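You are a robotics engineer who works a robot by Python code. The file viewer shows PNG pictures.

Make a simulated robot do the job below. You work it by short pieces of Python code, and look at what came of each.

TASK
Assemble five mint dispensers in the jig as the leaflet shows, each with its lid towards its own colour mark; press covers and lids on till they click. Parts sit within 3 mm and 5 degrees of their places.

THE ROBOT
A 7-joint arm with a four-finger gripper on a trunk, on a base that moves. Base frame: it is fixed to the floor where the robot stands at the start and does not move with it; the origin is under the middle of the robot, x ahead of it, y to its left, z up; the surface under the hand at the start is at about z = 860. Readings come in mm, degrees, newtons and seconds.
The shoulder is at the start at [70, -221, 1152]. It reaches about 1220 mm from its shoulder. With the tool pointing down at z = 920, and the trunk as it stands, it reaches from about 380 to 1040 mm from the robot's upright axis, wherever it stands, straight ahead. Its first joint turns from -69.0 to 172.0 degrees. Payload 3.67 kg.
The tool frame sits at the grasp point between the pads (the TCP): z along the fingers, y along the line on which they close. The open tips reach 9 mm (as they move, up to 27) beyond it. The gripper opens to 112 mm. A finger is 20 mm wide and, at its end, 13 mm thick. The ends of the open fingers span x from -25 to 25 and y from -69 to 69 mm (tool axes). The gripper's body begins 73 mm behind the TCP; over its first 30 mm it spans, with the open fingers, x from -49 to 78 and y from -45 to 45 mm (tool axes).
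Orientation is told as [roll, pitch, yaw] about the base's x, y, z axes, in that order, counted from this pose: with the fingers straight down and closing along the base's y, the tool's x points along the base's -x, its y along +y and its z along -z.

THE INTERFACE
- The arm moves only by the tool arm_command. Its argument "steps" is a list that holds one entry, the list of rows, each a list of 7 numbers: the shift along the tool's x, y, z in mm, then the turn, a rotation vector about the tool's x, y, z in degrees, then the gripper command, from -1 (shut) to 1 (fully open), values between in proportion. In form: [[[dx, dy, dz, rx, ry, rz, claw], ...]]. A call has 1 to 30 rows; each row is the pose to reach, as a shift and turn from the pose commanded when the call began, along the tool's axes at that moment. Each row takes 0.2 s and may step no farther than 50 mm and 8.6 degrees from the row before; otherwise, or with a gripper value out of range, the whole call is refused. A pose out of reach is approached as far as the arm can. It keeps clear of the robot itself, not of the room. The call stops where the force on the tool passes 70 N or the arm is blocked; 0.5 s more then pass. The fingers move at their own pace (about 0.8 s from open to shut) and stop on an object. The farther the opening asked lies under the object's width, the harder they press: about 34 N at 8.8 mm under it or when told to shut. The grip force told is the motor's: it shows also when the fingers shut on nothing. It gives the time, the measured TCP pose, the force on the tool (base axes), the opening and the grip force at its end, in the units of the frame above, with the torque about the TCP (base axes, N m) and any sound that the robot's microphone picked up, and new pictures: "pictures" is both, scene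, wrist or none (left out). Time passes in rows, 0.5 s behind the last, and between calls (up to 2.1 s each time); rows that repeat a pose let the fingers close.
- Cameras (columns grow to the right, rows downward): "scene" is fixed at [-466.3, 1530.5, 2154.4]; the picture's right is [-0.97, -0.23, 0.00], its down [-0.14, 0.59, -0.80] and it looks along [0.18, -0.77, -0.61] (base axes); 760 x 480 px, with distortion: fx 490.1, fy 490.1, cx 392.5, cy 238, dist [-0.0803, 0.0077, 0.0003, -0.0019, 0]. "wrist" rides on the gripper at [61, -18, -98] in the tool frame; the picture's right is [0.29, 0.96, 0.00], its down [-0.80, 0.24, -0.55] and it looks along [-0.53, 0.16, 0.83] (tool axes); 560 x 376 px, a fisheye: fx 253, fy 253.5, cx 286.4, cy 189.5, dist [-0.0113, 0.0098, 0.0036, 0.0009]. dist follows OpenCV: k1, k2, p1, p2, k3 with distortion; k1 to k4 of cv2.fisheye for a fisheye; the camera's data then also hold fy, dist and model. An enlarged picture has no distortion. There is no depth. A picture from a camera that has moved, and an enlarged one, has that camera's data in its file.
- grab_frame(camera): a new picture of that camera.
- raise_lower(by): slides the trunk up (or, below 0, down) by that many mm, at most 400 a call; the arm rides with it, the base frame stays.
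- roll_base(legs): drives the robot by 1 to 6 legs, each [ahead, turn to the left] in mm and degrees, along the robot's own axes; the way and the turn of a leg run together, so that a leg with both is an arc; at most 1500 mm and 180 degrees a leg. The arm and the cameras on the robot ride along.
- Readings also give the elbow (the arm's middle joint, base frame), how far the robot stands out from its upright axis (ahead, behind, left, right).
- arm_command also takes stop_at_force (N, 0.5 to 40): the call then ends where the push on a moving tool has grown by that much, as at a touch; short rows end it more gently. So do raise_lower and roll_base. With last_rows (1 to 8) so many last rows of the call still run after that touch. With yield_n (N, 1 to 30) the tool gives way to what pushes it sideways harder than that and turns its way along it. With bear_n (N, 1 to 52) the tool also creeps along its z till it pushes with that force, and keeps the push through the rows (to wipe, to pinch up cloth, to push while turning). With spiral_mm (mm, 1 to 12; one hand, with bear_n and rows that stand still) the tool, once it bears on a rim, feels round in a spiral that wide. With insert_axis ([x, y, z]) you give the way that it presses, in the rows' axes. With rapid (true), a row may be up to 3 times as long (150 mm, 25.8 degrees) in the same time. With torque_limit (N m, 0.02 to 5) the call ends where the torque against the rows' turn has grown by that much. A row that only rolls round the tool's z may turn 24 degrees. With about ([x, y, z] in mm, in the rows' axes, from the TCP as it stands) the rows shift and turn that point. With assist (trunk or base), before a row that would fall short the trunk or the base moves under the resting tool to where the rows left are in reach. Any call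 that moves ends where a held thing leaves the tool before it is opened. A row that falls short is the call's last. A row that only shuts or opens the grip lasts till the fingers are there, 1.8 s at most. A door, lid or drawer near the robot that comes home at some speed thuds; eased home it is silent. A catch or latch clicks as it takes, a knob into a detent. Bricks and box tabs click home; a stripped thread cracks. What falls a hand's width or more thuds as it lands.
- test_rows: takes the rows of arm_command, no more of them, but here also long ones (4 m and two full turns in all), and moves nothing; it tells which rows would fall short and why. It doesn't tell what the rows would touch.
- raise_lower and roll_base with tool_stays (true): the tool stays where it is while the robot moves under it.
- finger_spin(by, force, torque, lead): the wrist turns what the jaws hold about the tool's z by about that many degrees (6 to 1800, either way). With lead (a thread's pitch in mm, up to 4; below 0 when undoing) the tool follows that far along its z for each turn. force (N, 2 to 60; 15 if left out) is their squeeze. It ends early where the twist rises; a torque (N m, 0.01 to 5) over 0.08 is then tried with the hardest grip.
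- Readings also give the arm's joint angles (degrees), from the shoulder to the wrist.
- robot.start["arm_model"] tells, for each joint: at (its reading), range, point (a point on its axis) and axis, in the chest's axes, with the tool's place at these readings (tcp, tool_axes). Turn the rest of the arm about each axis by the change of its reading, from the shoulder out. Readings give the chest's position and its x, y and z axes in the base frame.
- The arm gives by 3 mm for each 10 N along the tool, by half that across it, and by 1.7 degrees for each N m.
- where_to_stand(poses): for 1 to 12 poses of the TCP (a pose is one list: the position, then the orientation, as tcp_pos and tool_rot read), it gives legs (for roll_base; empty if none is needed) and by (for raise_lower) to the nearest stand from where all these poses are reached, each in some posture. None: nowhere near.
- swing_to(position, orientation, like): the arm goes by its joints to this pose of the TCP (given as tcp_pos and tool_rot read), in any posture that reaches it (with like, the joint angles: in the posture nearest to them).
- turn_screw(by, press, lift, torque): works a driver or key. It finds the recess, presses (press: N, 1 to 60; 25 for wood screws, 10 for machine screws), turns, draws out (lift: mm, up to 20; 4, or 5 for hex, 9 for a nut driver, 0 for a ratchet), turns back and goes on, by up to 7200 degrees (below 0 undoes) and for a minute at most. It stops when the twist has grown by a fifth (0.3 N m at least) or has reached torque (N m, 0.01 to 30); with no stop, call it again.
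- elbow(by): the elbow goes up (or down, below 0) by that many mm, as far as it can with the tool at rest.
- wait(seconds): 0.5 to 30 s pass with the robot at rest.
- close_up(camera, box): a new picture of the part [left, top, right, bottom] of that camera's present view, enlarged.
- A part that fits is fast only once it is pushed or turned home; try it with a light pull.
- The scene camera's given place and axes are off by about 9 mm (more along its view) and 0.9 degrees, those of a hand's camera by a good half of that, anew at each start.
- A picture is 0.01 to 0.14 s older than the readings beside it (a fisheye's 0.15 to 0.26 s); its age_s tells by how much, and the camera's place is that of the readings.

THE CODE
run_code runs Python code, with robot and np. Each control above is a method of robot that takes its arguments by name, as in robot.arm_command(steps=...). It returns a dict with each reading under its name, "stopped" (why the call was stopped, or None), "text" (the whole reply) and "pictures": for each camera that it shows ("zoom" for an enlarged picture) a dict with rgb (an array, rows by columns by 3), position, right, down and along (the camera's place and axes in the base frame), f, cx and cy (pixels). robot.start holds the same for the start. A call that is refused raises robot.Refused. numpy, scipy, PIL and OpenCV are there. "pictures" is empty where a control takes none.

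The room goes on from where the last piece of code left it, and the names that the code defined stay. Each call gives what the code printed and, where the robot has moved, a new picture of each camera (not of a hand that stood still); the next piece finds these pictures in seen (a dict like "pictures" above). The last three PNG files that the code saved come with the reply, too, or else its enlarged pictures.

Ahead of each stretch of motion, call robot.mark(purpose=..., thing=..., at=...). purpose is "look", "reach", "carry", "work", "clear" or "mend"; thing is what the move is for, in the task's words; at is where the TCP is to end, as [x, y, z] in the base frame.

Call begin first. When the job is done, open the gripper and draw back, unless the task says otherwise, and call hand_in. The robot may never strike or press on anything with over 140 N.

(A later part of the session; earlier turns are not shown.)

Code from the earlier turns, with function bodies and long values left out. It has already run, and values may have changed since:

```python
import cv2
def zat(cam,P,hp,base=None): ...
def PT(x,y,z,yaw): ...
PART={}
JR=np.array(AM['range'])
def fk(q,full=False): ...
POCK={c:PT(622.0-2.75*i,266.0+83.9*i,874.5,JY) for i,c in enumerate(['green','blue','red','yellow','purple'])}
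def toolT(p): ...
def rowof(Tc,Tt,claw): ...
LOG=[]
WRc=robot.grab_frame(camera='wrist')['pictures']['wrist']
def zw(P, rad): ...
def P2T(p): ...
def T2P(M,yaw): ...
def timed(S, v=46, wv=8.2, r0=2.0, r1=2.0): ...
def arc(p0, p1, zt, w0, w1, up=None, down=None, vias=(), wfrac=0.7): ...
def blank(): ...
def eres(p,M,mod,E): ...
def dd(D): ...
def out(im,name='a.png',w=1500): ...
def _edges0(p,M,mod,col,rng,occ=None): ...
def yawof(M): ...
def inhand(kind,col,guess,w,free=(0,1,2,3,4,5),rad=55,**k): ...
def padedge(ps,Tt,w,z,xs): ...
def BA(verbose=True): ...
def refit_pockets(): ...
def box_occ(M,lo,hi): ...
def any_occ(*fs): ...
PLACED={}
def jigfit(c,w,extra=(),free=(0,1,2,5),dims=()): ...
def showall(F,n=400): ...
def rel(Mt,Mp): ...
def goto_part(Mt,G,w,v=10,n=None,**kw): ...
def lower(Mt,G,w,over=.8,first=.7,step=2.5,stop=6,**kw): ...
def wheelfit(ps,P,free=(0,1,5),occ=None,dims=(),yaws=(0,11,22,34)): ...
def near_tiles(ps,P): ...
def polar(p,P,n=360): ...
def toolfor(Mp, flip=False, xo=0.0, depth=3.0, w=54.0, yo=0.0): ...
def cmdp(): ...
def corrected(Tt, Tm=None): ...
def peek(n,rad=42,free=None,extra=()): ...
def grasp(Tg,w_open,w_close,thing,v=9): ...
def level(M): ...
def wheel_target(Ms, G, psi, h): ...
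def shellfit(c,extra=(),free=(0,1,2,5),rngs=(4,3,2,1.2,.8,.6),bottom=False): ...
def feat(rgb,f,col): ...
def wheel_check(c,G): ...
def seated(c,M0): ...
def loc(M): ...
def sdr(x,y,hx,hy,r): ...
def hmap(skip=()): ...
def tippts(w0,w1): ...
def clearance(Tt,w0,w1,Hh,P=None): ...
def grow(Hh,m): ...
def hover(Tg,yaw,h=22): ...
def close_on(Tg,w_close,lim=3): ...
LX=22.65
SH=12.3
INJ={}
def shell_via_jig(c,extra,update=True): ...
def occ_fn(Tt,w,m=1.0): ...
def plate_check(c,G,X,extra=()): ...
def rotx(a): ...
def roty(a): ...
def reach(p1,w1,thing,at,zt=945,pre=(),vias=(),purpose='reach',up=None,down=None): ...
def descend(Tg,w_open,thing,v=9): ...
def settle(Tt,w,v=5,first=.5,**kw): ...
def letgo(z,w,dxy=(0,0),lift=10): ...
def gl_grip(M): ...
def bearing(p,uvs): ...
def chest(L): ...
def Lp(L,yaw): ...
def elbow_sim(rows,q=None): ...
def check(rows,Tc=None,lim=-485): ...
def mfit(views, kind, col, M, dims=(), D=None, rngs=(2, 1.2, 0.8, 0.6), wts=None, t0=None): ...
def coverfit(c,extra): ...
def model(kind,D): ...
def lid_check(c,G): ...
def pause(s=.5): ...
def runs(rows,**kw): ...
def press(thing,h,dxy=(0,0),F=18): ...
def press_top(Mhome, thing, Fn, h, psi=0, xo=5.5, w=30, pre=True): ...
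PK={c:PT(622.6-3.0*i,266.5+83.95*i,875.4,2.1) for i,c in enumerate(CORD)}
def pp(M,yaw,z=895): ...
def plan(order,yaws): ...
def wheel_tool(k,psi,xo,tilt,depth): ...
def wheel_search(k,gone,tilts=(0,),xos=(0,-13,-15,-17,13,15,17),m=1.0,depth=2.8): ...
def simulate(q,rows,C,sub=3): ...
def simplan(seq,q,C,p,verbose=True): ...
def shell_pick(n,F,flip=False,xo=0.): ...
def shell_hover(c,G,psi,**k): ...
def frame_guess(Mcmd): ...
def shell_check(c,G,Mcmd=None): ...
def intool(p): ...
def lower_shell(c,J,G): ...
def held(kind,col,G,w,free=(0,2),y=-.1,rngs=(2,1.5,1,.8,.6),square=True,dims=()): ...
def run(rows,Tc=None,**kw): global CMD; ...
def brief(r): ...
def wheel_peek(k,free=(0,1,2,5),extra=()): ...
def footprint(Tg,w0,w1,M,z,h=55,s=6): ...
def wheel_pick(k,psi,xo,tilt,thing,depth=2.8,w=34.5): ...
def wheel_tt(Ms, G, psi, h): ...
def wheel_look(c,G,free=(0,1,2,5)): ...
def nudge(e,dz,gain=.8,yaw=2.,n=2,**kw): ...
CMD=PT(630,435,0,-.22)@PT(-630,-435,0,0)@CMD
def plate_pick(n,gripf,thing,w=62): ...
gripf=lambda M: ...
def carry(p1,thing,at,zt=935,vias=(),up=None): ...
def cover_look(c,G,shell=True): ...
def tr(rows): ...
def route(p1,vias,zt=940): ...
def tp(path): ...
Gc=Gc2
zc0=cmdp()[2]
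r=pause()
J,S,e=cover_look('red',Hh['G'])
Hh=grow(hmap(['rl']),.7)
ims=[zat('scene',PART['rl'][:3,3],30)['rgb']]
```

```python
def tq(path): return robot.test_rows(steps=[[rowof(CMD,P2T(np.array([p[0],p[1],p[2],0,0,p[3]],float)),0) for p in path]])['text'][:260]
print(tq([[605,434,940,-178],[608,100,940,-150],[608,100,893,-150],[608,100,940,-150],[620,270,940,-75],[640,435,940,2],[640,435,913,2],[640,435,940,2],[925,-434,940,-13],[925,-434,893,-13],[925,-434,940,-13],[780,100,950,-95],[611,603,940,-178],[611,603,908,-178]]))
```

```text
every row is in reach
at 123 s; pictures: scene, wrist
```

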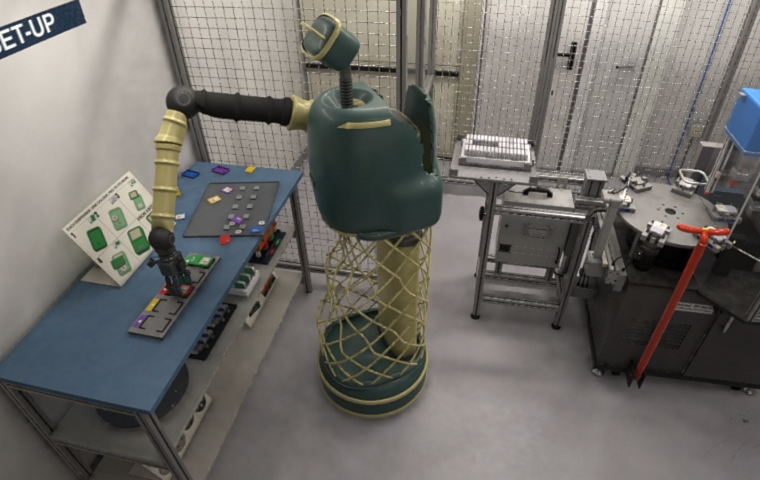

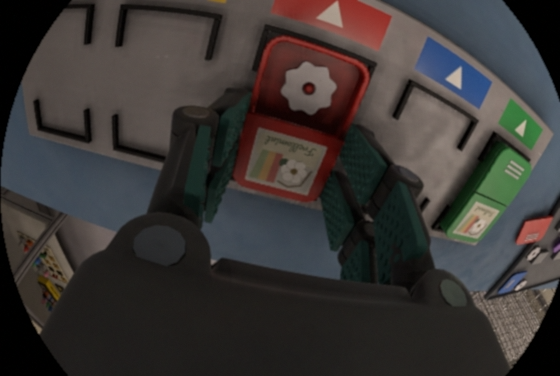

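```python
gf=lambda M: toolfor(M,False,5.5,2.6)
Tg=gf(PART['rl']); ph,p=hover(Tg,-150,20); print(ph.round(1),cmdp().round(1))
r=reach(ph,62,'red lid',p[:3],zt=945,pre=letgo(cmdp()[2]+3.8,61))
F=peek('rl',40); rel(PART['rl'],F['M'])
out(showall(F,450)+[footprint(gf(F['M']),62,54,F['M'],-3,55,5)],w=1100)
```

```text
[ 602.   103.1  911.7    8.7   -1.8 -150.4] [ 604.8  433.9  907.5    0.8   -0.9 -177.9]
rows 10
t 124.0 [605.6, 431.5, 920.8] [0.8, -1.0, -177.9] F [0.5, -0.7, 0.5] Tq [-0.03, -0.03, 0.03] w 65.0 g 0.1 el 117.6  []
elbow min y -39, end q [122.  20.  12. 124.  89.  29.  86.]
t 126.6 [602.4, 101.7, 911.6] [8.6, -2.0, -150.0] F [0.6, 1.1, 0.2] Tq [-0.03, 0.02, 0.0] w 62.5 g 0.2 el -26.2  []
t 127.1 [602.5, 102.0, 911.9] [8.6, -2.0, -150.0] F [0.0, 0.1, -0.9] Tq [-0.02, -0.03, -0.01] w 62.5 g 0.0 el -25.6  ['mean force: [0.09, -0.4, -0.18]']
   meas-cmd [-0.78  0.31  2.02 -0.08 -0.48  0.24]
rl pos [607.65 100.42 870.05] yaw -150.30 tilt 9.3 (n [-0.039  0.156  0.987]) n 140 med 0.06 inl 0.97
part in target frame [ 0.57 -1.14  1.25] rot [ 0.27 -0.69  0.19]
at 127 s; pictures: scene, wrist, a.png
```

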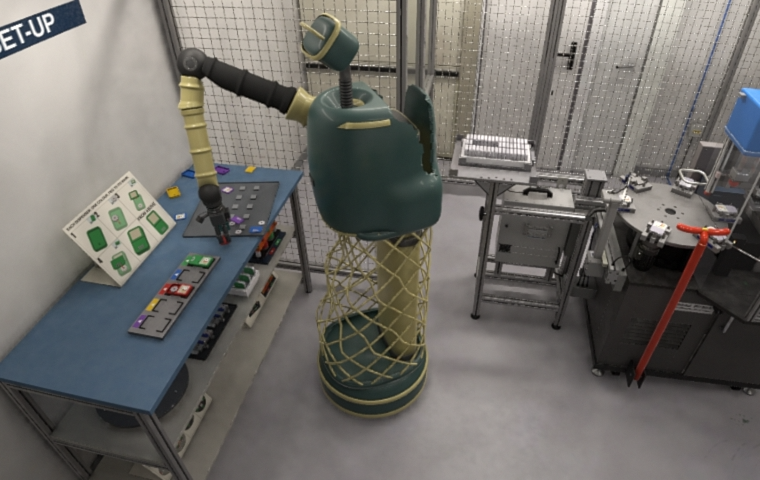

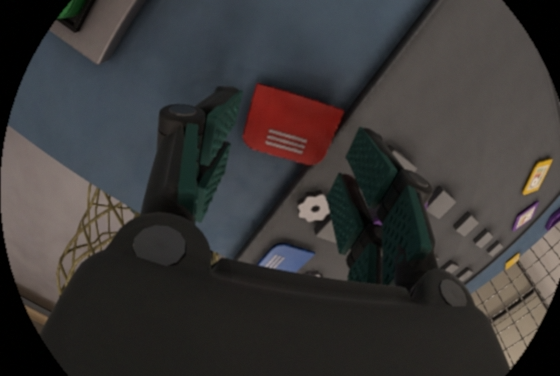

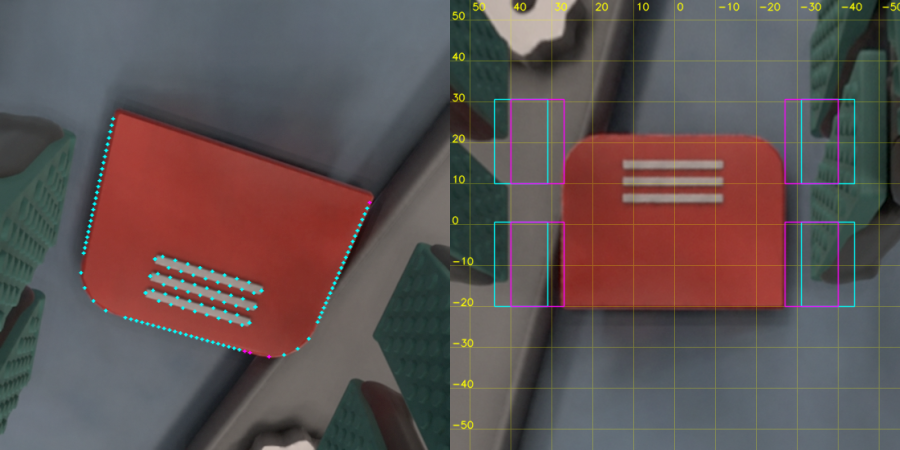

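```python
PART['rl']=F['M']; gf=lambda M: toolfor(M,False,4.8,2.6)
H=plate_pick('rl',gf,'red lid'); Gl=H['G']
out(showall(H,330),w=1320)
```

```text
move [  1.41  -1.78 -20.69   0.27  -0.72   0.09] 4
t 128.4 [603.5, 100.1, 892.0] [8.9, -2.8, -150.2] F [0.4, 0.0, -0.3] Tq [0.05, -0.04, -0.01] w 62.5 g 0.1 el -16.2  []
t 128.9 [603.6, 100.2, 891.8] [8.9, -2.7, -150.2] F [0.7, 0.0, -0.5] Tq [-0.01, -0.02, 0.02] w 62.5 g 0.1 el -16.2  ['mean force: [0.07, -0.14, -0.02]']
   meas-cmd [-0.45 -1.13  0.95  0.02 -0.4   0.16]
rl pos [607.78  98.55 868.34] yaw -150.24 tilt 9.3 (n [-0.039  0.156  0.987]) n 140 med 0.06 inl 0.97
trim [-0.21 -0.44 -0.63  0.   -0.    0.06]
t 129.7 [603.7, 100.3, 892.5] [9.1, -2.6, -150.2] F [1.4, 0.3, 3.8] Tq [-0.05, -0.08, 0.02] w 54.3 g 26.9 el -13.0  ['mean force: [0.85, -0.2, 5.03]']
t 130.2 [603.6, 100.3, 892.5] [9.0, -2.6, -150.2] F [1.5, 0.0, 3.3] Tq [0.02, -0.04, 0.01] w 54.3 g 26.8 el -11.7  ['mean force: [1.52, 0.59, 3.58]']
   meas-cmd [-0.03  0.13  2.41  0.22 -0.15  0.09]
planned [ 4.8   0.   23.09] [ 0. -0. -1.]
held: pos [ 4.69 -0.03 23.9 ] x-axis [-0.9999 -0.0092  0.0115] normal [-0.0116  0.0048 -0.9999] n 233 med 0.04 inl 0.96
at 130 s; pictures: scene, wrist, a.png
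```

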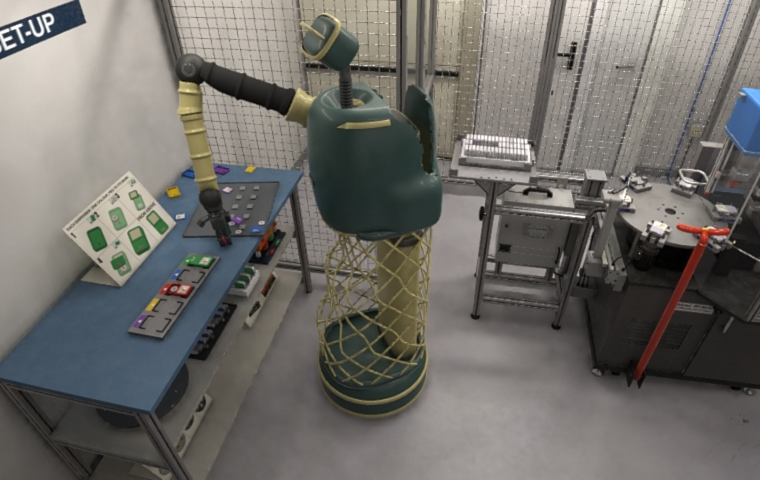

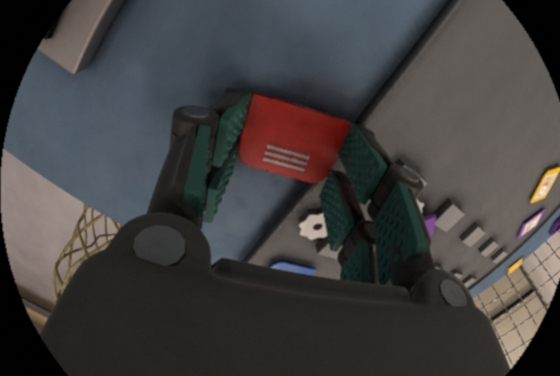

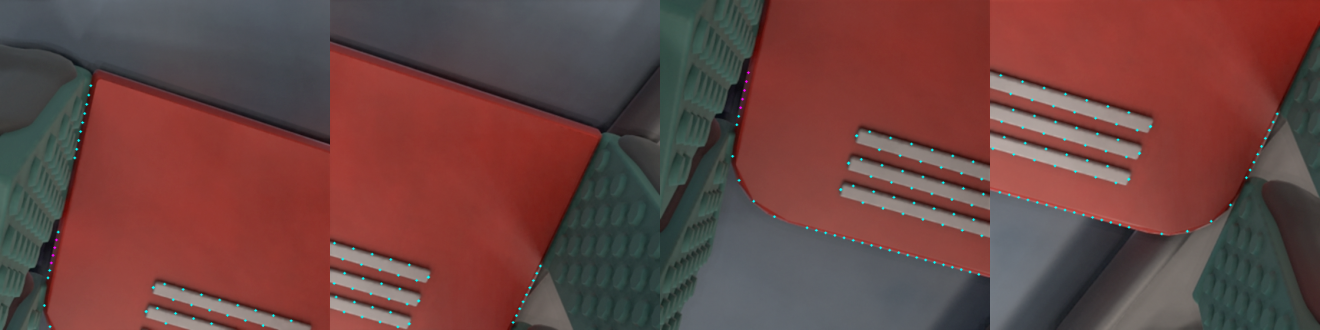

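```python
Mh=PK['red']@INJ['red']@PT(LX,0,3,0)
Tt=Mh@PT(0,0,9,0)@np.linalg.inv(Gl); p1=T2P(Tt,2); print(p1.round(2))
r=carry(p1,'red lid',p1[:3]-[0,0,9],zt=938)
H=held('lid','red',Gl,54,free=(0,1,2,3,4,5),square=False); Gl=H['G']
POCK['red']=frame_guess(PK['red']); PLACED['red']=POCK['red']@INJ['red']
C,e=lid_check('red',Gl); print('pocket in cmd',(POCK['red'][:3,3]+CMD[:3,3]-toolT(WRc)[:3,3]).round(2))
out(showall(C,450)+[zw((toolT(WRc)@Gl)[:3,3],45)['rgb']],w=900)
```

```text
[645.5  436.   923.45   0.27  -0.66   2.55]
rows 21
elbow min y -28, end q [104.  15.  44.  89. 107.  49. -84.]
t 134.9 [645.7, 435.5, 922.9] [0.3, -0.6, 2.6] F [0.4, 0.2, 0.0] Tq [-0.03, 0.02, -0.03] w 54.3 g 26.5 el 61.6  []
t 135.4 [645.8, 435.3, 923.0] [0.3, -0.6, 2.6] F [0.3, -0.6, 0.0] Tq [0.0, 0.01, 0.02] w 54.3 g 26.8 el 61.6  ['mean force: [0.06, 0.41, 0.02]']
   meas-cmd [ 0.66 -1.4   0.14  0.09 -0.15  0.01]
held: pos [ 4.61 -0.04 24.18] x-axis [-0.9998 -0.0062  0.0198] normal [-0.0199  0.0039 -0.9998] n 236 med 0.04 inl 0.94 
jig red pos [617.54 433.58 874.57] yaw 2.04 tilt 0.0 (n [0. 0. 1.]) n 393 med 0.09 inl 0.92
cover pos [596.98 432.1  890.47] yaw 2.19 tilt 0.0 (n [0. 0. 1.]) n 96 med 0.02 inl 1.00
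 cover in pocket: part in target frame [ 0.55 -0.75  0.6 ] rot [0.   0.   0.14]
 lid: part in target frame [1.17 0.7  8.88] rot [0.14 0.33 0.03]
pocket in cmd [616.88 434.99 874.44]
at 135 s; pictures: scene, wrist, a.png
```

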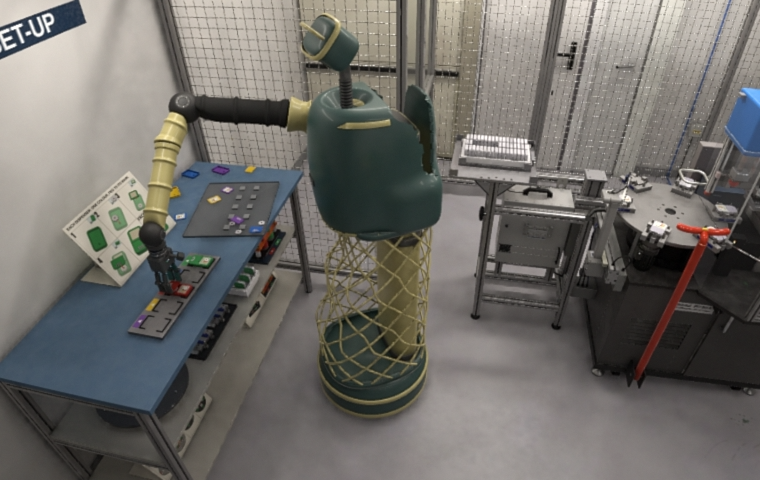

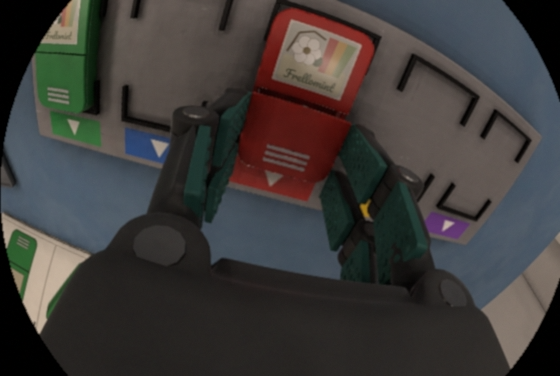

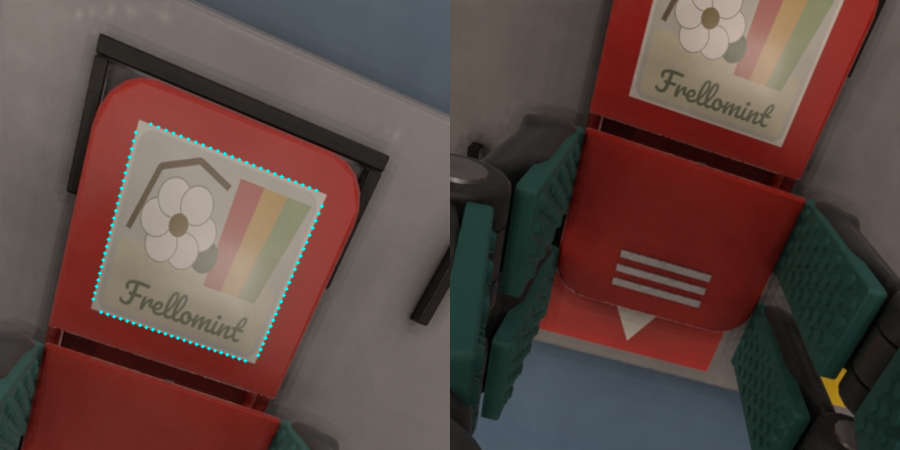

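```python
r=nudge(e,5.0,gain=.85)
POCK['red']=frame_guess(PK['red']); PLACED['red']=POCK['red']@INJ['red']
C,e=lid_check('red',Gl); print('pocket in cmd',(POCK['red'][:3,3]+CMD[:3,3]-toolT(WRc)[:3,3]).round(2))
out([zw((toolT(WRc)@Gl@PT(-15,0,0,0))[:3,3],40)['rgb']],w=560)
```

```text
nudge [-0.97 -0.63 -5.  ]
t 136.1 [645.7, 435.2, 918.3] [0.3, -0.6, 2.6] F [0.1, 0.3, -0.4] Tq [-0.02, 0.0, -0.01] w 54.3 g 26.4 el 61.9  []
t 136.6 [645.7, 435.3, 918.5] [0.3, -0.6, 2.6] F [-1.0, 0.4, -0.2] Tq [0.0, -0.02, -0.02] w 54.3 g 26.7 el 61.9  ['mean force: [0.12, -0.21, -0.38]']
   meas-cmd [-0.38 -0.58 -0.27  0.13 -0.03  0.06]
jig red pos [615.98 434.6  874.35] yaw 2.11 tilt 0.0 (n [0. 0. 1.]) n 404 med 0.10 inl 0.91
cover pos [595.48 433.01 890.23] yaw 2.27 tilt 0.0 (n [0. 0. 1.]) n 96 med 0.02 inl 1.00
 cover in pocket: part in target frame [ 0.6  -0.84  0.58] rot [0.   0.   0.16]
 lid: part in target frame [ 0.59 -0.04  3.72] rot [ 0.17  0.44 -0.01]
pocket in cmd [616.36 435.18 874.62]
at 137 s; pictures: scene, wrist, a.png
```

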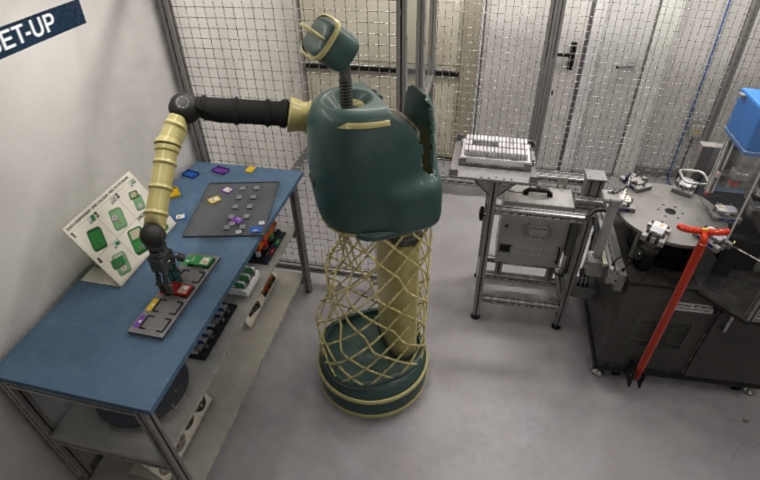

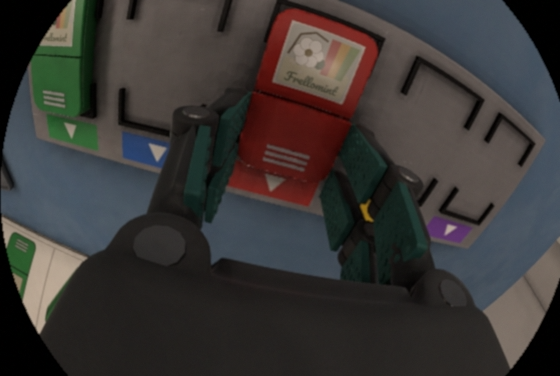

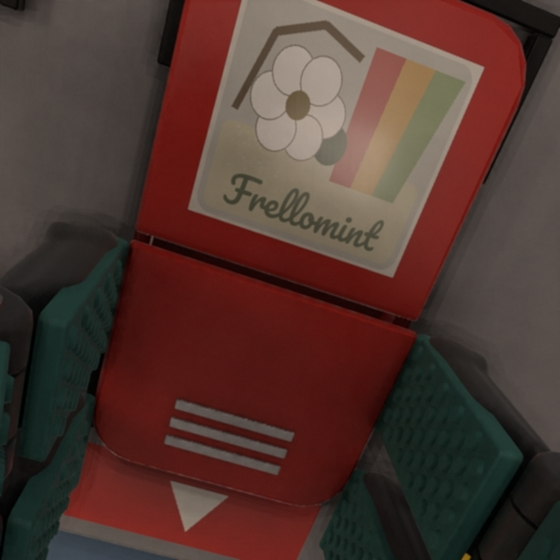

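```python
zc0=cmdp()[2]
r=press('red lid',3.7,dxy=(-0.45,0.0),F=19); print(cmdp()[2]-zc0)
r=pause()
Hh_=held('lid','red',Gl,54,free=(0,1,2,3,4,5),square=False)
POCK['red']=frame_guess(PK['red']); POCK['red'][2,3]=(toolT(WRc)@Hh_['G'])[2,3]-SH-3.5; PLACED['red']=POCK['red']@INJ['red']
C,e=lid_check('red',Hh_['G'])
out([zw((toolT(WRc)@Gl@PT(-15,0,0,0))[:3,3],40)['rgb']],w=560)
```

```text
t 138.1 [646.0, 434.5, 913.3] [0.3, -0.5, 2.6] F [-0.8, -0.6, 11.0] Tq [-0.07, 0.16, 0.03] w 54.3 g 26.5 el 62.6  ['heard: snap']
-9.899999999999977
t 138.6 [645.9, 434.6, 913.3] [0.5, -0.5, 2.5] F [0.4, 0.3, 10.5] Tq [-0.07, 0.12, 0.02] w 54.3 g 27.3 el 64.3  ['mean force: [-0.12, -0.69, 11.06]']
   meas-cmd [ 0.77 -2.2   5.    0.09 -0.02  0.  ]
held: pos [ 4.64 -0.04 24.11] x-axis [-0.9998 -0.0062  0.0179] normal [-0.018   0.0038 -0.9998] n 234 med 0.04 inl 0.94 
jig red pos [617.07 432.65 874.79] yaw 2.07 tilt 0.0 (n [0. 0. 1.]) n 411 med 0.06 inl 0.93
cover pos [596.36 431.39 890.32] yaw 2.27 tilt 0.0 (n [0. 0. 1.]) n 96 med 0.02 inl 1.00
 cover in pocket: part in target frame [ 0.41 -0.51  0.23] rot [0.   0.   0.21]
 lid: part in target frame [ 0.38 -0.06 -0.93] rot [ 0.14  0.35 -0.07]
at 139 s; pictures: scene, wrist, a.png
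```

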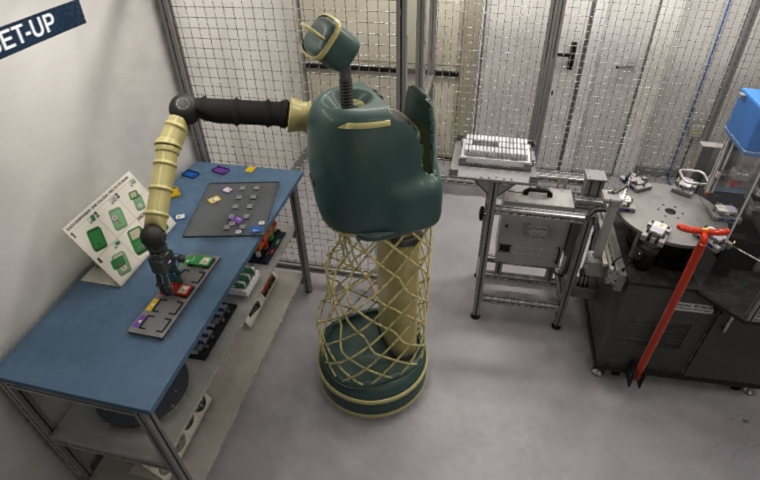

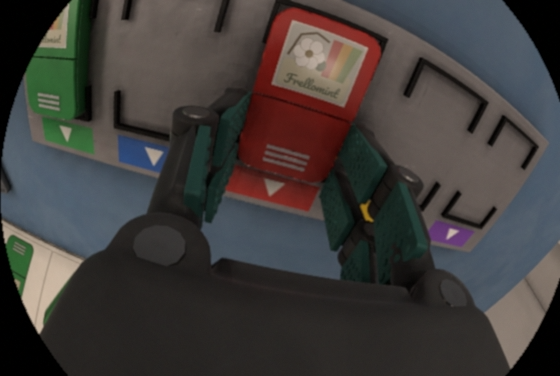

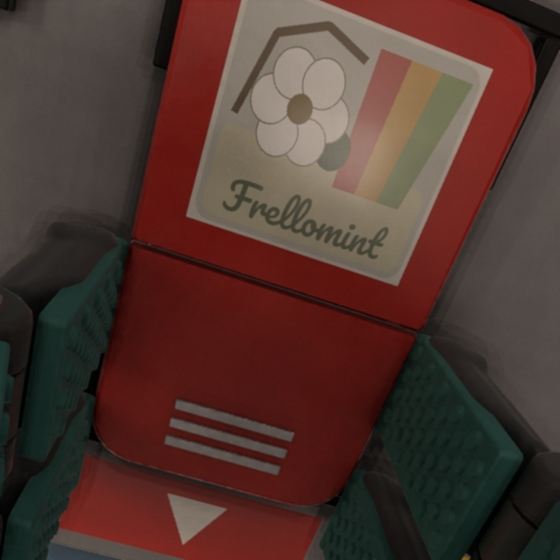

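```python
print({c:PK[c][:3,3].round(2) for c in PK})
out([zat('scene',PART[n][:3,3],25)['rgb'] for n in('ps','bs','ys')],w=1500)
```

```text
{'green': array([622.6, 266.5, 875.4]), 'blue': array([620.5 , 351.05, 875.2 ]), 'red': array([617.55, 435.3 , 875.2 ]), 'yellow': array([614.5 , 518.95, 875.2 ]), 'purple': array([611.5, 602.9, 875.2])}
at 139 s; pictures: a.png
```

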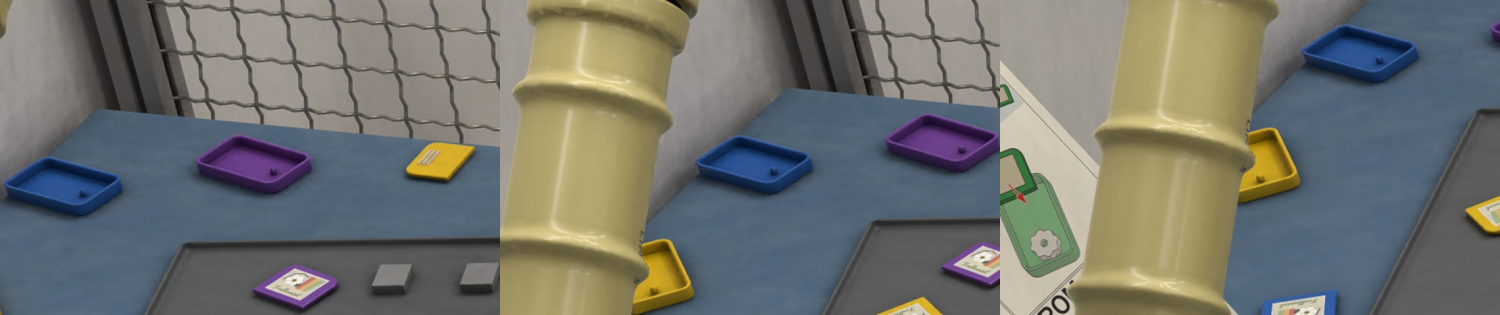

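```python
Tg=toolfor(PART['ps'],True,0,5.3); ph,p=hover(Tg,-13,22); print(ph.round(1),cmdp().round(1))
pre=letgo(cmdp()[2]+3.6,61)
rows=list(timed(arc(pre[-1][:6],ph,950,63,63),r0=1.5,r1=2.5)); s=elbow_sim(pre+rows); print(len(rows),s[:,8].min(),s[-1].round()); print(tr(pre+rows))
assert s[:,8].min()>-470
r=reach(ph,63,'purple shell',p[:3],zt=950,pre=pre)
F=peek('ps',55,free=(0,1,2,5)); rel(PART['ps'],F['M'])
out(showall(F,500),w=600)
```

```text
[ 925.5 -433.8  914.1    0.     0.   -13.4] [644.1 435.4 908.6   0.3  -0.7   2.6]
23 -565.0994927051976 [ 154.  101.   15.   78.   82.   77. -146.  476. -561. 1251.]
every row is in reach
Traceback (most recent call last):
  File "code115", line 4, in <module>
    assert s[:,8].min()>-470
           ^^^^^^^^^^^^^^^^^
AssertionError
at 139 s; pictures: scene, wrist
```

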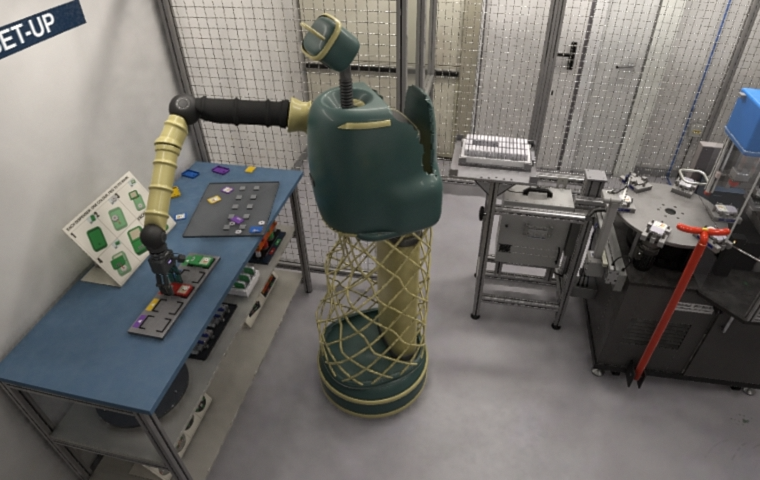

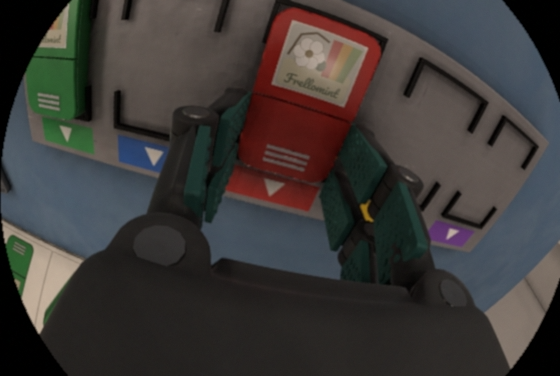

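```python
L=LOG[-1]; q0=np.array(L['joint angles']); C0=chest(L); print(q0,L['elbow'])
print([(j['range']) for j in robot.start['arm_model']['joints']] if 'joints' in robot.start['arm_model'] else robot.start['arm_model'])
p0=pre[-1][:6]
for flip,psi in((True,-13),(False,-193),(False,167)):
    Tg=toolfor(PART['ps'],flip,0,5.3); ph,p=hover(Tg,psi,22)
    rows=list(timed(arc(p0,ph,950,63,63),r0=1.5,r1=2.5)); s=elbow_sim(pre+rows); print(psi,len(rows),s[:,8].min().round(),s[-1].round(),tr(pre+rows)[:60])
    print(s[::3,[0,1,2,3,4,5,6,7,8,9]].round())
```

```text
[103.2  15.   43.8  89.1 107.1  48.5 -84.5] [658.8, 64.3, 1444.0]
{'at': [163.04, -7.39, 24.48, 103.93, -0.6, -57.63, 25.82], 'range': [[-66.0, 170.0], [-23.0, 147.0], [-147.0, 147.0], [2.0, 144.0], [-164.0, 164.0], [-115.0, 115.0], [-172.0, 172.0]], 'point': [[69.8, -136.0, 0.1], [69.8, -221.3, 0.1], [114.9, -201.2, 148.1], [251.4, -139.4, 481.8], [386.0, -74.7, 430.5], [634.2, 45.3, 255.7], [634.2, 45.3, 200.7]], 'axis': [[0.0, -1.0, 0.0001], [0.9566, 0.0, -0.2915], [0.2891, 0.1287, 0.9486], [-0.4304, 0.9026, 0.0087], [0.7603, 0.3678, -0.5354], [0.4355, -0.9002, 0.0001], [0.0, -0.0002, -1.0]], 'slides': [False, False, False, False, False, False, False], 'tcp': [634.2, 45.3, 34.2], 'tool_axes': [[-1.0, 0.0, 0.0], [0.0, 1.0, -0.0002], [0.0, -0.0002, -1.0]]}
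-13 23 -565.0 [ 154.  101.   15.   78.   82.   77. -146.  476. -561. 1251.] every row is in reach
[[ 103.   15.   44.   89.  107.   48.  -84.  656.   65. 1439.]
 [ 104.   15.   44.   89.  107.   49.  -84.  656.   61. 1448.]
 [ 109.   23.   41.   98.  105.   48.  -84.  674.  -17. 1484.]
 [ 114.   35.   34.  106.  101.   46.  -87.  685. -132. 1498.]
 [ 119.   48.   27.  109.   98.   47.  -93.  673. -253. 1497.]
 [ 126.   61.   20.  108.   96.   50. -104.  635. -371. 1477.]
 [ 137.   75.   12.  104.   94.   57. -116.  577. -474. 1432.]
 [ 155.   98.   12.   94.   82.   77. -131.  491. -556. 1281.]
 [ 151.  102.   22.   81.   81.   81. -145.  470. -565. 1250.]]
-193 27 -475.0 [ 145.   72.  -17.   78.  126.   45.   25.  570. -475. 1458.] would fall short: row 27, 28, 29, 30 (row 27: joint 1, 7 at 
[[ 103.   15.   44.   89.  107.   48.  -84.  656.   65. 1439.]
 [ 104.   15.   44.   89.  107.   49.  -84.  656.   61. 1448.]
 [ 109.   21.   40.   97.  107.   47.  -70.  668.    1. 1489.]
 [ 115.   29.   32.  104.  106.   43.  -50.  676.  -79. 1516.]
 [ 120.   37.   23.  108.  105.   40.  -32.  673. -162. 1533.]
 [ 126.   45.   15.  109.  105.   39.  -18.  659. -246. 1540.]
 [ 132.   53.    5.  108.  106.   39.   -6.  635. -325. 1538.]
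 [ 140.   59.   -5.  103.  110.   41.    4.  606. -391. 1529.]
 [ 147.   64.  -14.   96.  116.   42.   12.  580. -437. 1517.]
 [ 151.   68.  -21.   85.  124.   45.   20.  566. -465. 1498.]
 [ 145.   72.  -17.   78.  126.   45.   25.  570. -475. 1458.]]
167 23 -578.0 [ -66.  141.  138.   78.   40.  -40.  146.  684. -207. 1485.] would fall short: row 13, 14, 15, 16, 17, 18, 19, 20, 21, 22
[[ 103.   15.   44.   89.  107.   48.  -84.  656.   65. 1439.]
 [ 104.   15.   44.   89.  107.   49.  -84.  656.   61. 1448.]
 [ 108.   25.   43.   98.  104.   49. -101.  678.  -25. 1475.]
 [ 111.   38.   38.  106.   98.   49. -130.  691. -151. 1477.]
 [ 115.   52.   33.  109.   95.   51. -164.  674. -279. 1468.]
 [ 170.  -23. -147.   66.   52.  115. -172.  121.   41. 1836.]
 [ -66.  -23.  147.  144.  164.    6.  172. -283. -204. 1132.]
 [ -14.  -23.  147.  144.  164. -115.  172.  -15.  -11.  887.]
 [ -66.  147.   77.   99.   41.  -63.   70.  674. -174. 1529.]]
at 139 s; pictures: scene, wrist
```

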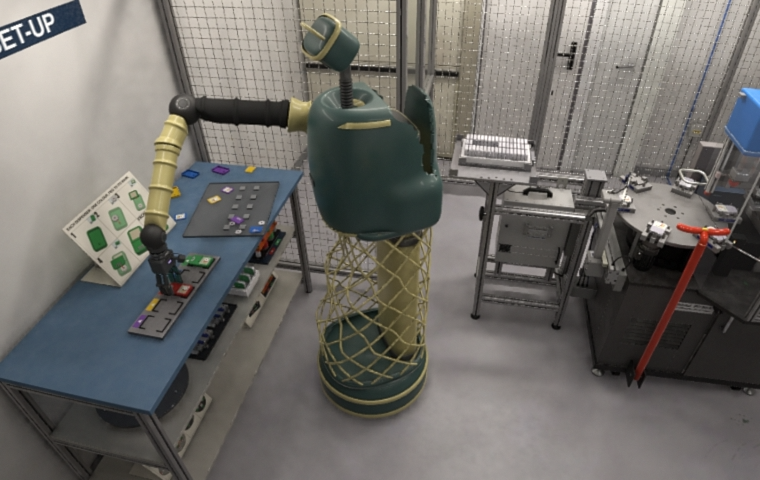

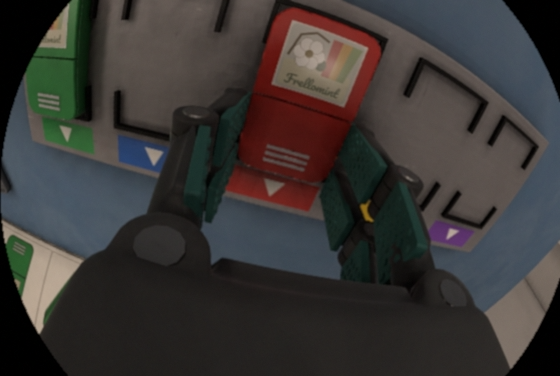

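```python
def elbow_pos(q,C): return (C@np.r_[fk(q,True)[1][3],1])[:3]
def null_up(q,C,by):
    q=np.array(q,float); M0=fk(q); M0=M0[0] if isinstance(M0,tuple) else M0; z0=elbow_pos(q,C)[2]
    for it in range(600):
        M,pts,axs=fk(q,True); J_=np.vstack([np.cross(axs,M[:3,3]-pts).T,200*axs.T]); nv=np.linalg.svd(J_)[2][-1]
        dz=elbow_pos(q+nv*.1,C)[2]-elbow_pos(q,C)[2]
        if abs(dz)<.01: break
        e=np.r_[M0[:3,3]-M[:3,3],200*cv2.Rodrigues(M0[:3,:3]@M[:3,:3].T)[0].ravel()]
        qn=q+nv*.5*np.sign(dz*by)+np.degrees(np.linalg.pinv(J_)@e)
        if (qn<JR[:,0]+1).any() or (qn>JR[:,1]-1).any(): break
        q=qn
        if abs(elbow_pos(q,C)[2]-z0)>=abs(by): break
    return q
Tg=toolfor(PART['ps'],True,0,5.3); ph,p=hover(Tg,-13,22); rows=list(timed(arc(p0,ph,950,63,63),r0=1.5,r1=2.5))
for by in (40,60,80,100,120,160):
    q1=null_up(q0,C0,by); s=simulate(q1,[np.r_[p0,0]]+rows,C0); print(by,q1.round(),elbow_pos(q1,C0).round(),'->',s[:,8].min().round(),s[-1].round())
```

```text
40 [108.   9.  35.  89. 118.  41. -89.] [ 628.  100. 1482.] -> -515.0 [ 154.   79.  -15.   78.  112.   53. -150.  542. -515. 1415.]
60 [110.   6.  30.  89. 125.  37. -93.] [ 608.  124. 1502.] -> -497.0 [ 149.   75.  -15.   78.  119.   49. -152.  555. -497. 1437.]
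80 [ 113.    1.   23.   89.  137.   33. -100.] [ 579.  155. 1522.] -> -475.0 [ 145.   71.  -17.   78.  126.   45. -155.  570. -475. 1458.]
100 [ 116.   -8.   14.   89.  160.   27. -116.] [ 527.  203. 1542.] -> -427.0 [ 138.   64.  -21.   78.  142.   39. -164.  598. -427. 1488.]
120 [ 116.   -9.   13.   89.  163.   27. -118.] [ 521.  209. 1543.] -> -421.0 [ 137.   63.  -22.   78.  145.   39. -165.  602. -421. 1491.]
160 [ 116.   -9.   13.   89.  163.   27. -118.] [ 521.  209. 1543.] -> -421.0 [ 137.   63.  -22.   78.  145.   39. -165.  602. -421. 1491.]
at 139 s; pictures: none, as the robot has not moved
```

```python
pre=letgo(cmdp()[2]+3.6,61,lift=14)
robot.mark(purpose='clear',thing='red lid',at=[float(v) for v in pre[-1][:3]]); run(pre)
robot.mark(purpose='reach',thing='purple shell',at=[float(v) for v in p[:3]])
r=robot.elbow(by=95); brief(r); print(r['joint angles'],r['elbow'])
rows=list(timed(arc(cmdp(),ph,950,63,63),r0=2,r1=2.5)); s=elbow_sim(rows); print(len(rows),s[:,8].min(),s[-1].round(),tr(rows))
assert s[:,8].min()>-465
r=reach(ph,63,'purple shell',p[:3],zt=950); print(r['joint angles'],r['elbow'])
F=peek('ps',55,free=(0,1,2,5)); rel(PART['ps'],F['M'])
out(showall(F,500),w=600)
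```

```text
t 140.0 [644.4, 434.6, 926.2] [0.5, -0.5, 2.5] F [-0.2, 0.5, 0.4] Tq [0.02, 0.0, 0.0] w 65.8 g 0.0 el 58.9  []
t 141.7 [644.5, 434.1, 925.2] [0.3, -0.4, 2.6] F [0.1, -0.2, -0.5] Tq [0.08, 0.03, 0.01] w 62.5 g 0.0 el 168.0  []
[115.1, -1.9, 20.4, 89.9, 143.7, 31.1, -104.3] [562.2, 168.0, 1543.5]
23 -461.0921555704217 [ 143.   69.  -18.   78.  131.   43. -158.  580. -461. 1470.] every row is in reach
rows 23
elbow min y -461, end q [ 143.   69.  -18.   78.  131.   43. -158.]
t 146.7 [930.2, -447.9, 906.9] [0.2, 0.4, -13.6] F [-1.7, -0.1, 0.6] Tq [0.01, -0.12, -0.06] w 62.5 g 0.1 el -459.1  []
t 147.3 [916.0, -456.8, 918.0] [-0.1, -0.2, -15.2] F [0.5, -1.1, 0.2] Tq [0.0, 0.01, 0.03] w 62.5 g 0.1 el -462.5 the arm was blocked; the commanded pose is now the measured  ['mean force: [-0.42, -0.48, -0.11]', 'the forearm leant on something, up to 70 N', 'hardest press of base, trunk or arm so far: 39 N', 'stops so far: 1', 'stopped: the arm was blocked; the commanded pose is now the measured one']
   meas-cmd [ -9.35 -23.72   5.16  -0.08  -0.36  -1.82]
[153.0, 65.7, -28.9, 85.7, 127.8, 39.6, -151.0] [562.0, -462.5, 1515.7]
ps pos [ 924.39 -437.18  871.63] yaw 166.30 tilt 0.0 (n [0. 0. 1.]) n 101 med 0.06 inl 0.85
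part in target frame [ 0.25  3.56 -0.07] rot [ 0.    0.   -0.33]
at 147 s; hardest press of base, trunk or arm so far: 39 N; pictures: scene, wrist, a.png
```

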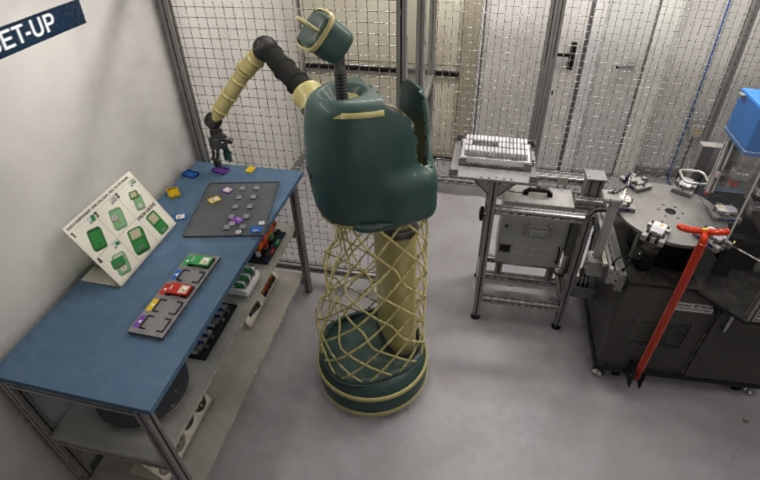

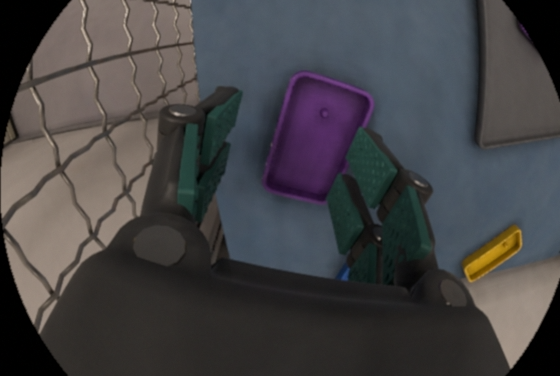

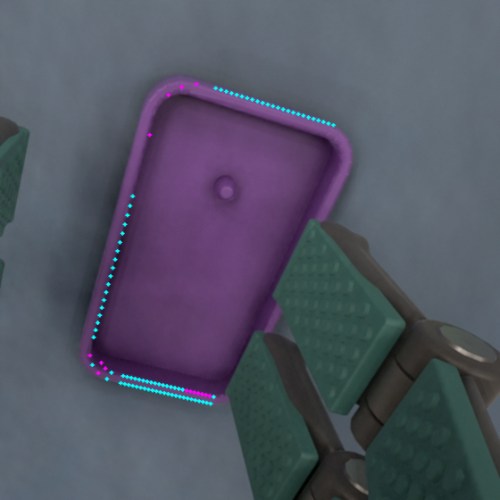

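```python
print(LOG[-2]['text']); print('-----'); print(LOG[-1]['text'])
ims=[zat('scene',np.array([600,-500,1450.]),70)['rgb'], zat('scene',np.array([800,-480,1200.]),70)['rgb']]
out(ims,w=1500)
```

```text
clock: 146.7
tcp_pos: [930.2, -447.9, 906.9]
tool_rot: [0.2, 0.4, -13.6]
force: [-1.7, -0.1, 0.6]
ft_torque: [0.01, -0.12, -0.06]
grip_width: 62.5
grasp_force: 0.1
joint angles: [148.8, 67.2, -23.5, 83.0, 127.1, 41.5, -152.4]
elbow: [571.3, -459.1, 1497.6]
joints allow a turn about the tool's z of: [350.0, -20.0]
trunk travel left (down, up): [-802.0, 38.0]
robot x, y, heading: [0.6, 2.4, 35.8]
stands out: [563.0, 280.0, 301.0, 969.0]
chest position: [29.5, -40.0, 1358.2]
chest axes: [[0.8124, 0.5832, -0.0001], [-0.5828, 0.8118, 0.0362], [0.0212, -0.0293, 0.9993]]
-----
clock: 147.3
tcp_pos: [916.0, -456.8, 918.0]
tool_rot: [-0.1, -0.2, -15.2]
force: [0.5, -1.1, 0.2]
mean force: [-0.42, -0.48, -0.11]
ft_torque: [0.0, 0.01, 0.03]
grip_width: 62.5
grasp_force: 0.1
joint angles: [153.0, 65.7, -28.9, 85.7, 127.8, 39.6, -151.0]
elbow: [562.0, -462.5, 1515.7]
the forearm leant on something, up to 70 N
trunk travel left (down, up): [-802.0, 38.0]
robot x, y, heading: [0.6, 2.4, 35.8]
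stands out: [545.0, 280.0, 301.0, 966.0]
chest position: [27.1, -39.2, 1356.0]
chest axes: [[0.812, 0.5837, 0.0009], [-0.5833, 0.8115, 0.0353], [0.0199, -0.0292, 0.9994]]
hardest press of base, trunk or arm so far: 39 N
stops so far: 1
stopped: the arm was blocked; the commanded pose is now the measured one
at 147 s; hardest press of base, trunk or arm so far: 39 N; pictures: a.png
```

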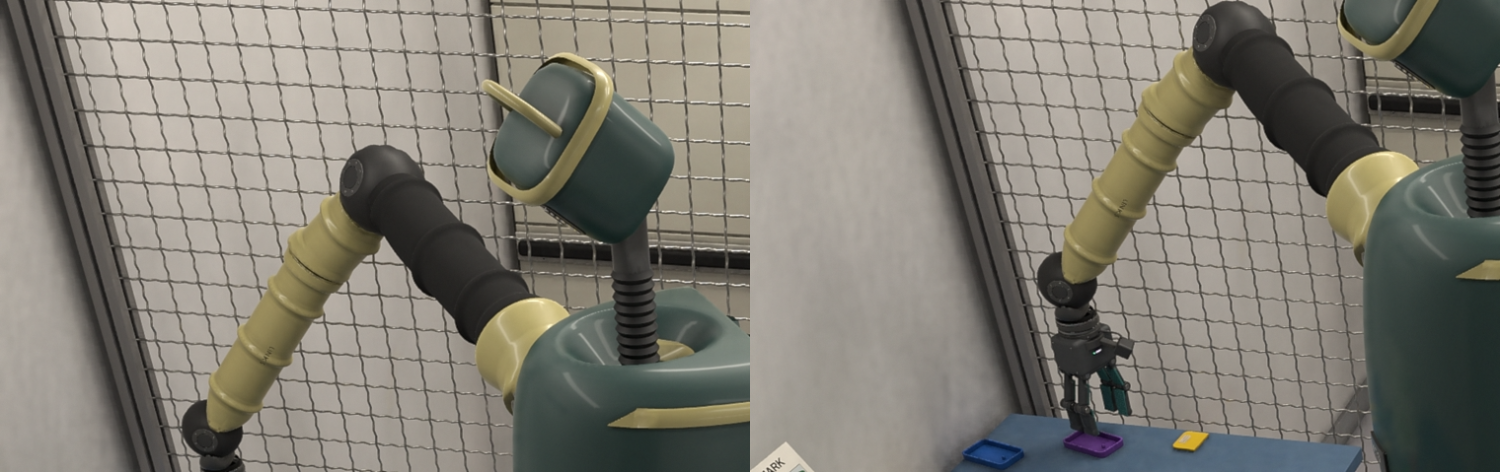

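```python
for L in LOG:
    if 'chest axes' in L:
        z=np.array(L['chest axes'])[2]; t=np.degrees(np.hypot(z[0],z[1]))
        if t>.15 or L is LOG[-3] or abs(L['tcp_pos'][1]+200)<150: print(L['clock'] if 'clock' in L else '',np.round(L['tcp_pos']),'tilt %.2f'%t,z[:2],L['chest position'],L['robot x, y, heading'],L['stands out'],np.round(L['elbow']))
ims=[zat('scene',np.array([0,0,100.]),75)['rgb']]
out(ims,w=760)
```

```text
88.1 [ 553. -205.  911.] tilt 0.05 [ 0.0008 -0.0003] [1.9, -0.6, 1354.3] [0.6, 2.5, 35.8] [535.0, 280.0, 300.0, 585.0] [ 649. -141. 1601.]
88.6 [ 553. -204.  911.] tilt 0.04 [ 0.0006 -0.0004] [1.7, -0.7, 1354.3] [0.6, 2.5, 35.8] [535.0, 280.0, 300.0, 585.0] [ 649. -141. 1601.]
89.8 [ 556. -200.  893.] tilt 0.02 [ 0.0003 -0.0003] [0.9, -0.8, 1353.8] [0.6, 2.5, 35.8] [555.0, 280.0, 300.0, 574.0] [ 656. -125. 1579.]
90.3 [ 556. -200.  893.] tilt 0.03 [ 0.0004 -0.0003] [1.1, -0.8, 1353.8] [0.6, 2.5, 35.8] [555.0, 280.0, 300.0, 575.0] [ 656. -125. 1579.]
91.2 [ 555. -202.  894.] tilt 0.03 [ 0.0004 -0.0003] [1.1, -0.9, 1353.8] [0.6, 2.5, 35.8] [554.0, 280.0, 300.0, 576.0] [ 656. -122. 1580.]
91.7 [ 555. -202.  894.] tilt 0.03 [ 0.0004 -0.0004] [1.1, -0.9, 1353.8] [0.6, 2.5, 35.8] [554.0, 280.0, 300.0, 576.0] [ 656. -122. 1580.]
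103.8 [ 588. -348.  914.] tilt 0.04 [ 0.0005 -0.0004] [0.6, -0.0, 1353.2] [0.6, 2.5, 35.8] [405.0, 280.0, 300.0, 707.0] [ 611. -298. 1613.]
104.3 [ 588. -348.  914.] tilt 0.04 [ 0.0006 -0.0005] [0.8, -0.1, 1353.2] [0.6, 2.5, 35.8] [405.0, 280.0, 300.0, 708.0] [ 611. -298. 1613.]
105.6 [ 590. -350.  896.] tilt 0.03 [ 0.0004 -0.0004] [0.5, -0.0, 1353.3] [0.6, 2.5, 35.8] [410.0, 280.0, 300.0, 713.0] [ 619. -301. 1595.]
106.1 [ 590. -350.  896.] tilt 0.04 [ 0.0005 -0.0005] [0.7, -0.0, 1353.2] [0.6, 2.5, 35.8] [410.0, 280.0, 300.0, 713.0] [ 617. -304. 1597.]
107.1 [ 592. -350.  896.] tilt 0.03 [ 0.0003 -0.0004] [0.5, -0.0, 1353.3] [0.6, 2.5, 35.8] [412.0, 280.0, 300.0, 712.0] [ 619. -299. 1597.]
107.6 [ 592. -350.  896.] tilt 0.03 [ 0.0004 -0.0004] [0.5, -0.0, 1353.3] [0.6, 2.5, 35.8] [412.0, 280.0, 300.0, 712.0] [ 619. -299. 1597.]
108.5 [ 588. -350.  897.] tilt 0.04 [ 0.0006 -0.0005] [0.8, -0.1, 1353.2] [0.6, 2.5, 35.8] [407.0, 280.0, 300.0, 714.0] [ 618. -302. 1598.]
109.0 [ 588. -350.  897.] tilt 0.04 [ 0.0006 -0.0005] [0.7, -0.1, 1353.2] [0.6, 2.5, 35.8] [407.0, 280.0, 300.0, 714.0] [ 618. -302. 1598.]
110.0 [ 581. -346.  898.] tilt 0.05 [ 0.0006 -0.0007] [0.6, -1.4, 1353.5] [0.6, 2.5, 35.8] [413.0, 280.0, 300.0, 709.0] [ 618. -296. 1597.]
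110.5 [ 581. -346.  898.] tilt 0.04 [ 0.0006 -0.0005] [0.6, -1.2, 1353.5] [0.6, 2.5, 35.8] [413.0, 280.0, 300.0, 709.0] [ 618. -296. 1597.]
111.7 [ 582. -346.  897.] tilt 0.04 [ 0.0005 -0.0005] [0.4, -1.2, 1353.6] [0.6, 2.5, 35.8] [412.0, 280.0, 300.0, 709.0] [ 618. -298. 1595.]
112.2 [ 582. -346.  897.] tilt 0.04 [ 0.0005 -0.0005] [0.5, -1.1, 1353.5] [0.6, 2.5, 35.8] [412.0, 280.0, 300.0, 709.0] [ 618. -298. 1595.]
141.7 [644. 434. 925.] tilt 0.05 [ 0.0008 -0.0005] [0.9, -0.2, 1354.2] [0.6, 2.5, 35.8] [845.0, 280.0, 300.0, 300.0] [ 562.  168. 1544.]
146.7 [ 930. -448.  907.] tilt 2.07 [ 0.0212 -0.0293] [29.5, -40.0, 1358.2] [0.6, 2.4, 35.8] [563.0, 280.0, 301.0, 969.0] [ 571. -459. 1498.]
147.3 [ 916. -457.  918.] tilt 2.02 [ 0.0199 -0.0292] [27.1, -39.2, 1356.0] [0.6, 2.4, 35.8] [545.0, 280.0, 301.0, 966.0] [ 562. -462. 1516.]
at 147 s; hardest press of base, trunk or arm so far: 39 N; pictures: a.png
```

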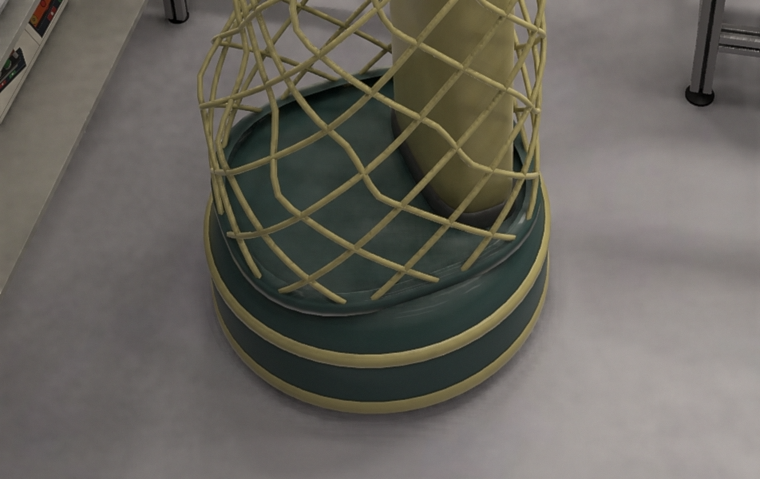

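```python
g=robot.grab_frame(camera='wrist'); print(g['text']); print({k:(v if k!='rgb' else None) for k,v in g['pictures']['wrist'].items()})
print(T2P(toolT(g['pictures']['wrist']),-13).round(2))
out([g['pictures']['wrist']['rgb']],w=560)
```

```text
taken
{'position': array([ 852. , -458.9, 1016.4]), 'right': array([-0.0272,  0.9996, -0.003 ]), 'down': array([0.8305, 0.0241, 0.5564]), 'along': array([ 0.5564,  0.0126, -0.8309]), 'f': 253.0, 'cx': 286.4, 'cy': 189.5, 'fy': 253.5, 'dist': array([-0.0113,  0.0098,  0.0036,  0.0009]), 'model': 'fisheye', 'age_s': 0.232, 'rgb': None}
[ 916.11 -457.5   919.25   -0.08   -0.36  -15.19]
at 147 s; hardest press of base, trunk or arm so far: 39 N; pictures: a.png
```

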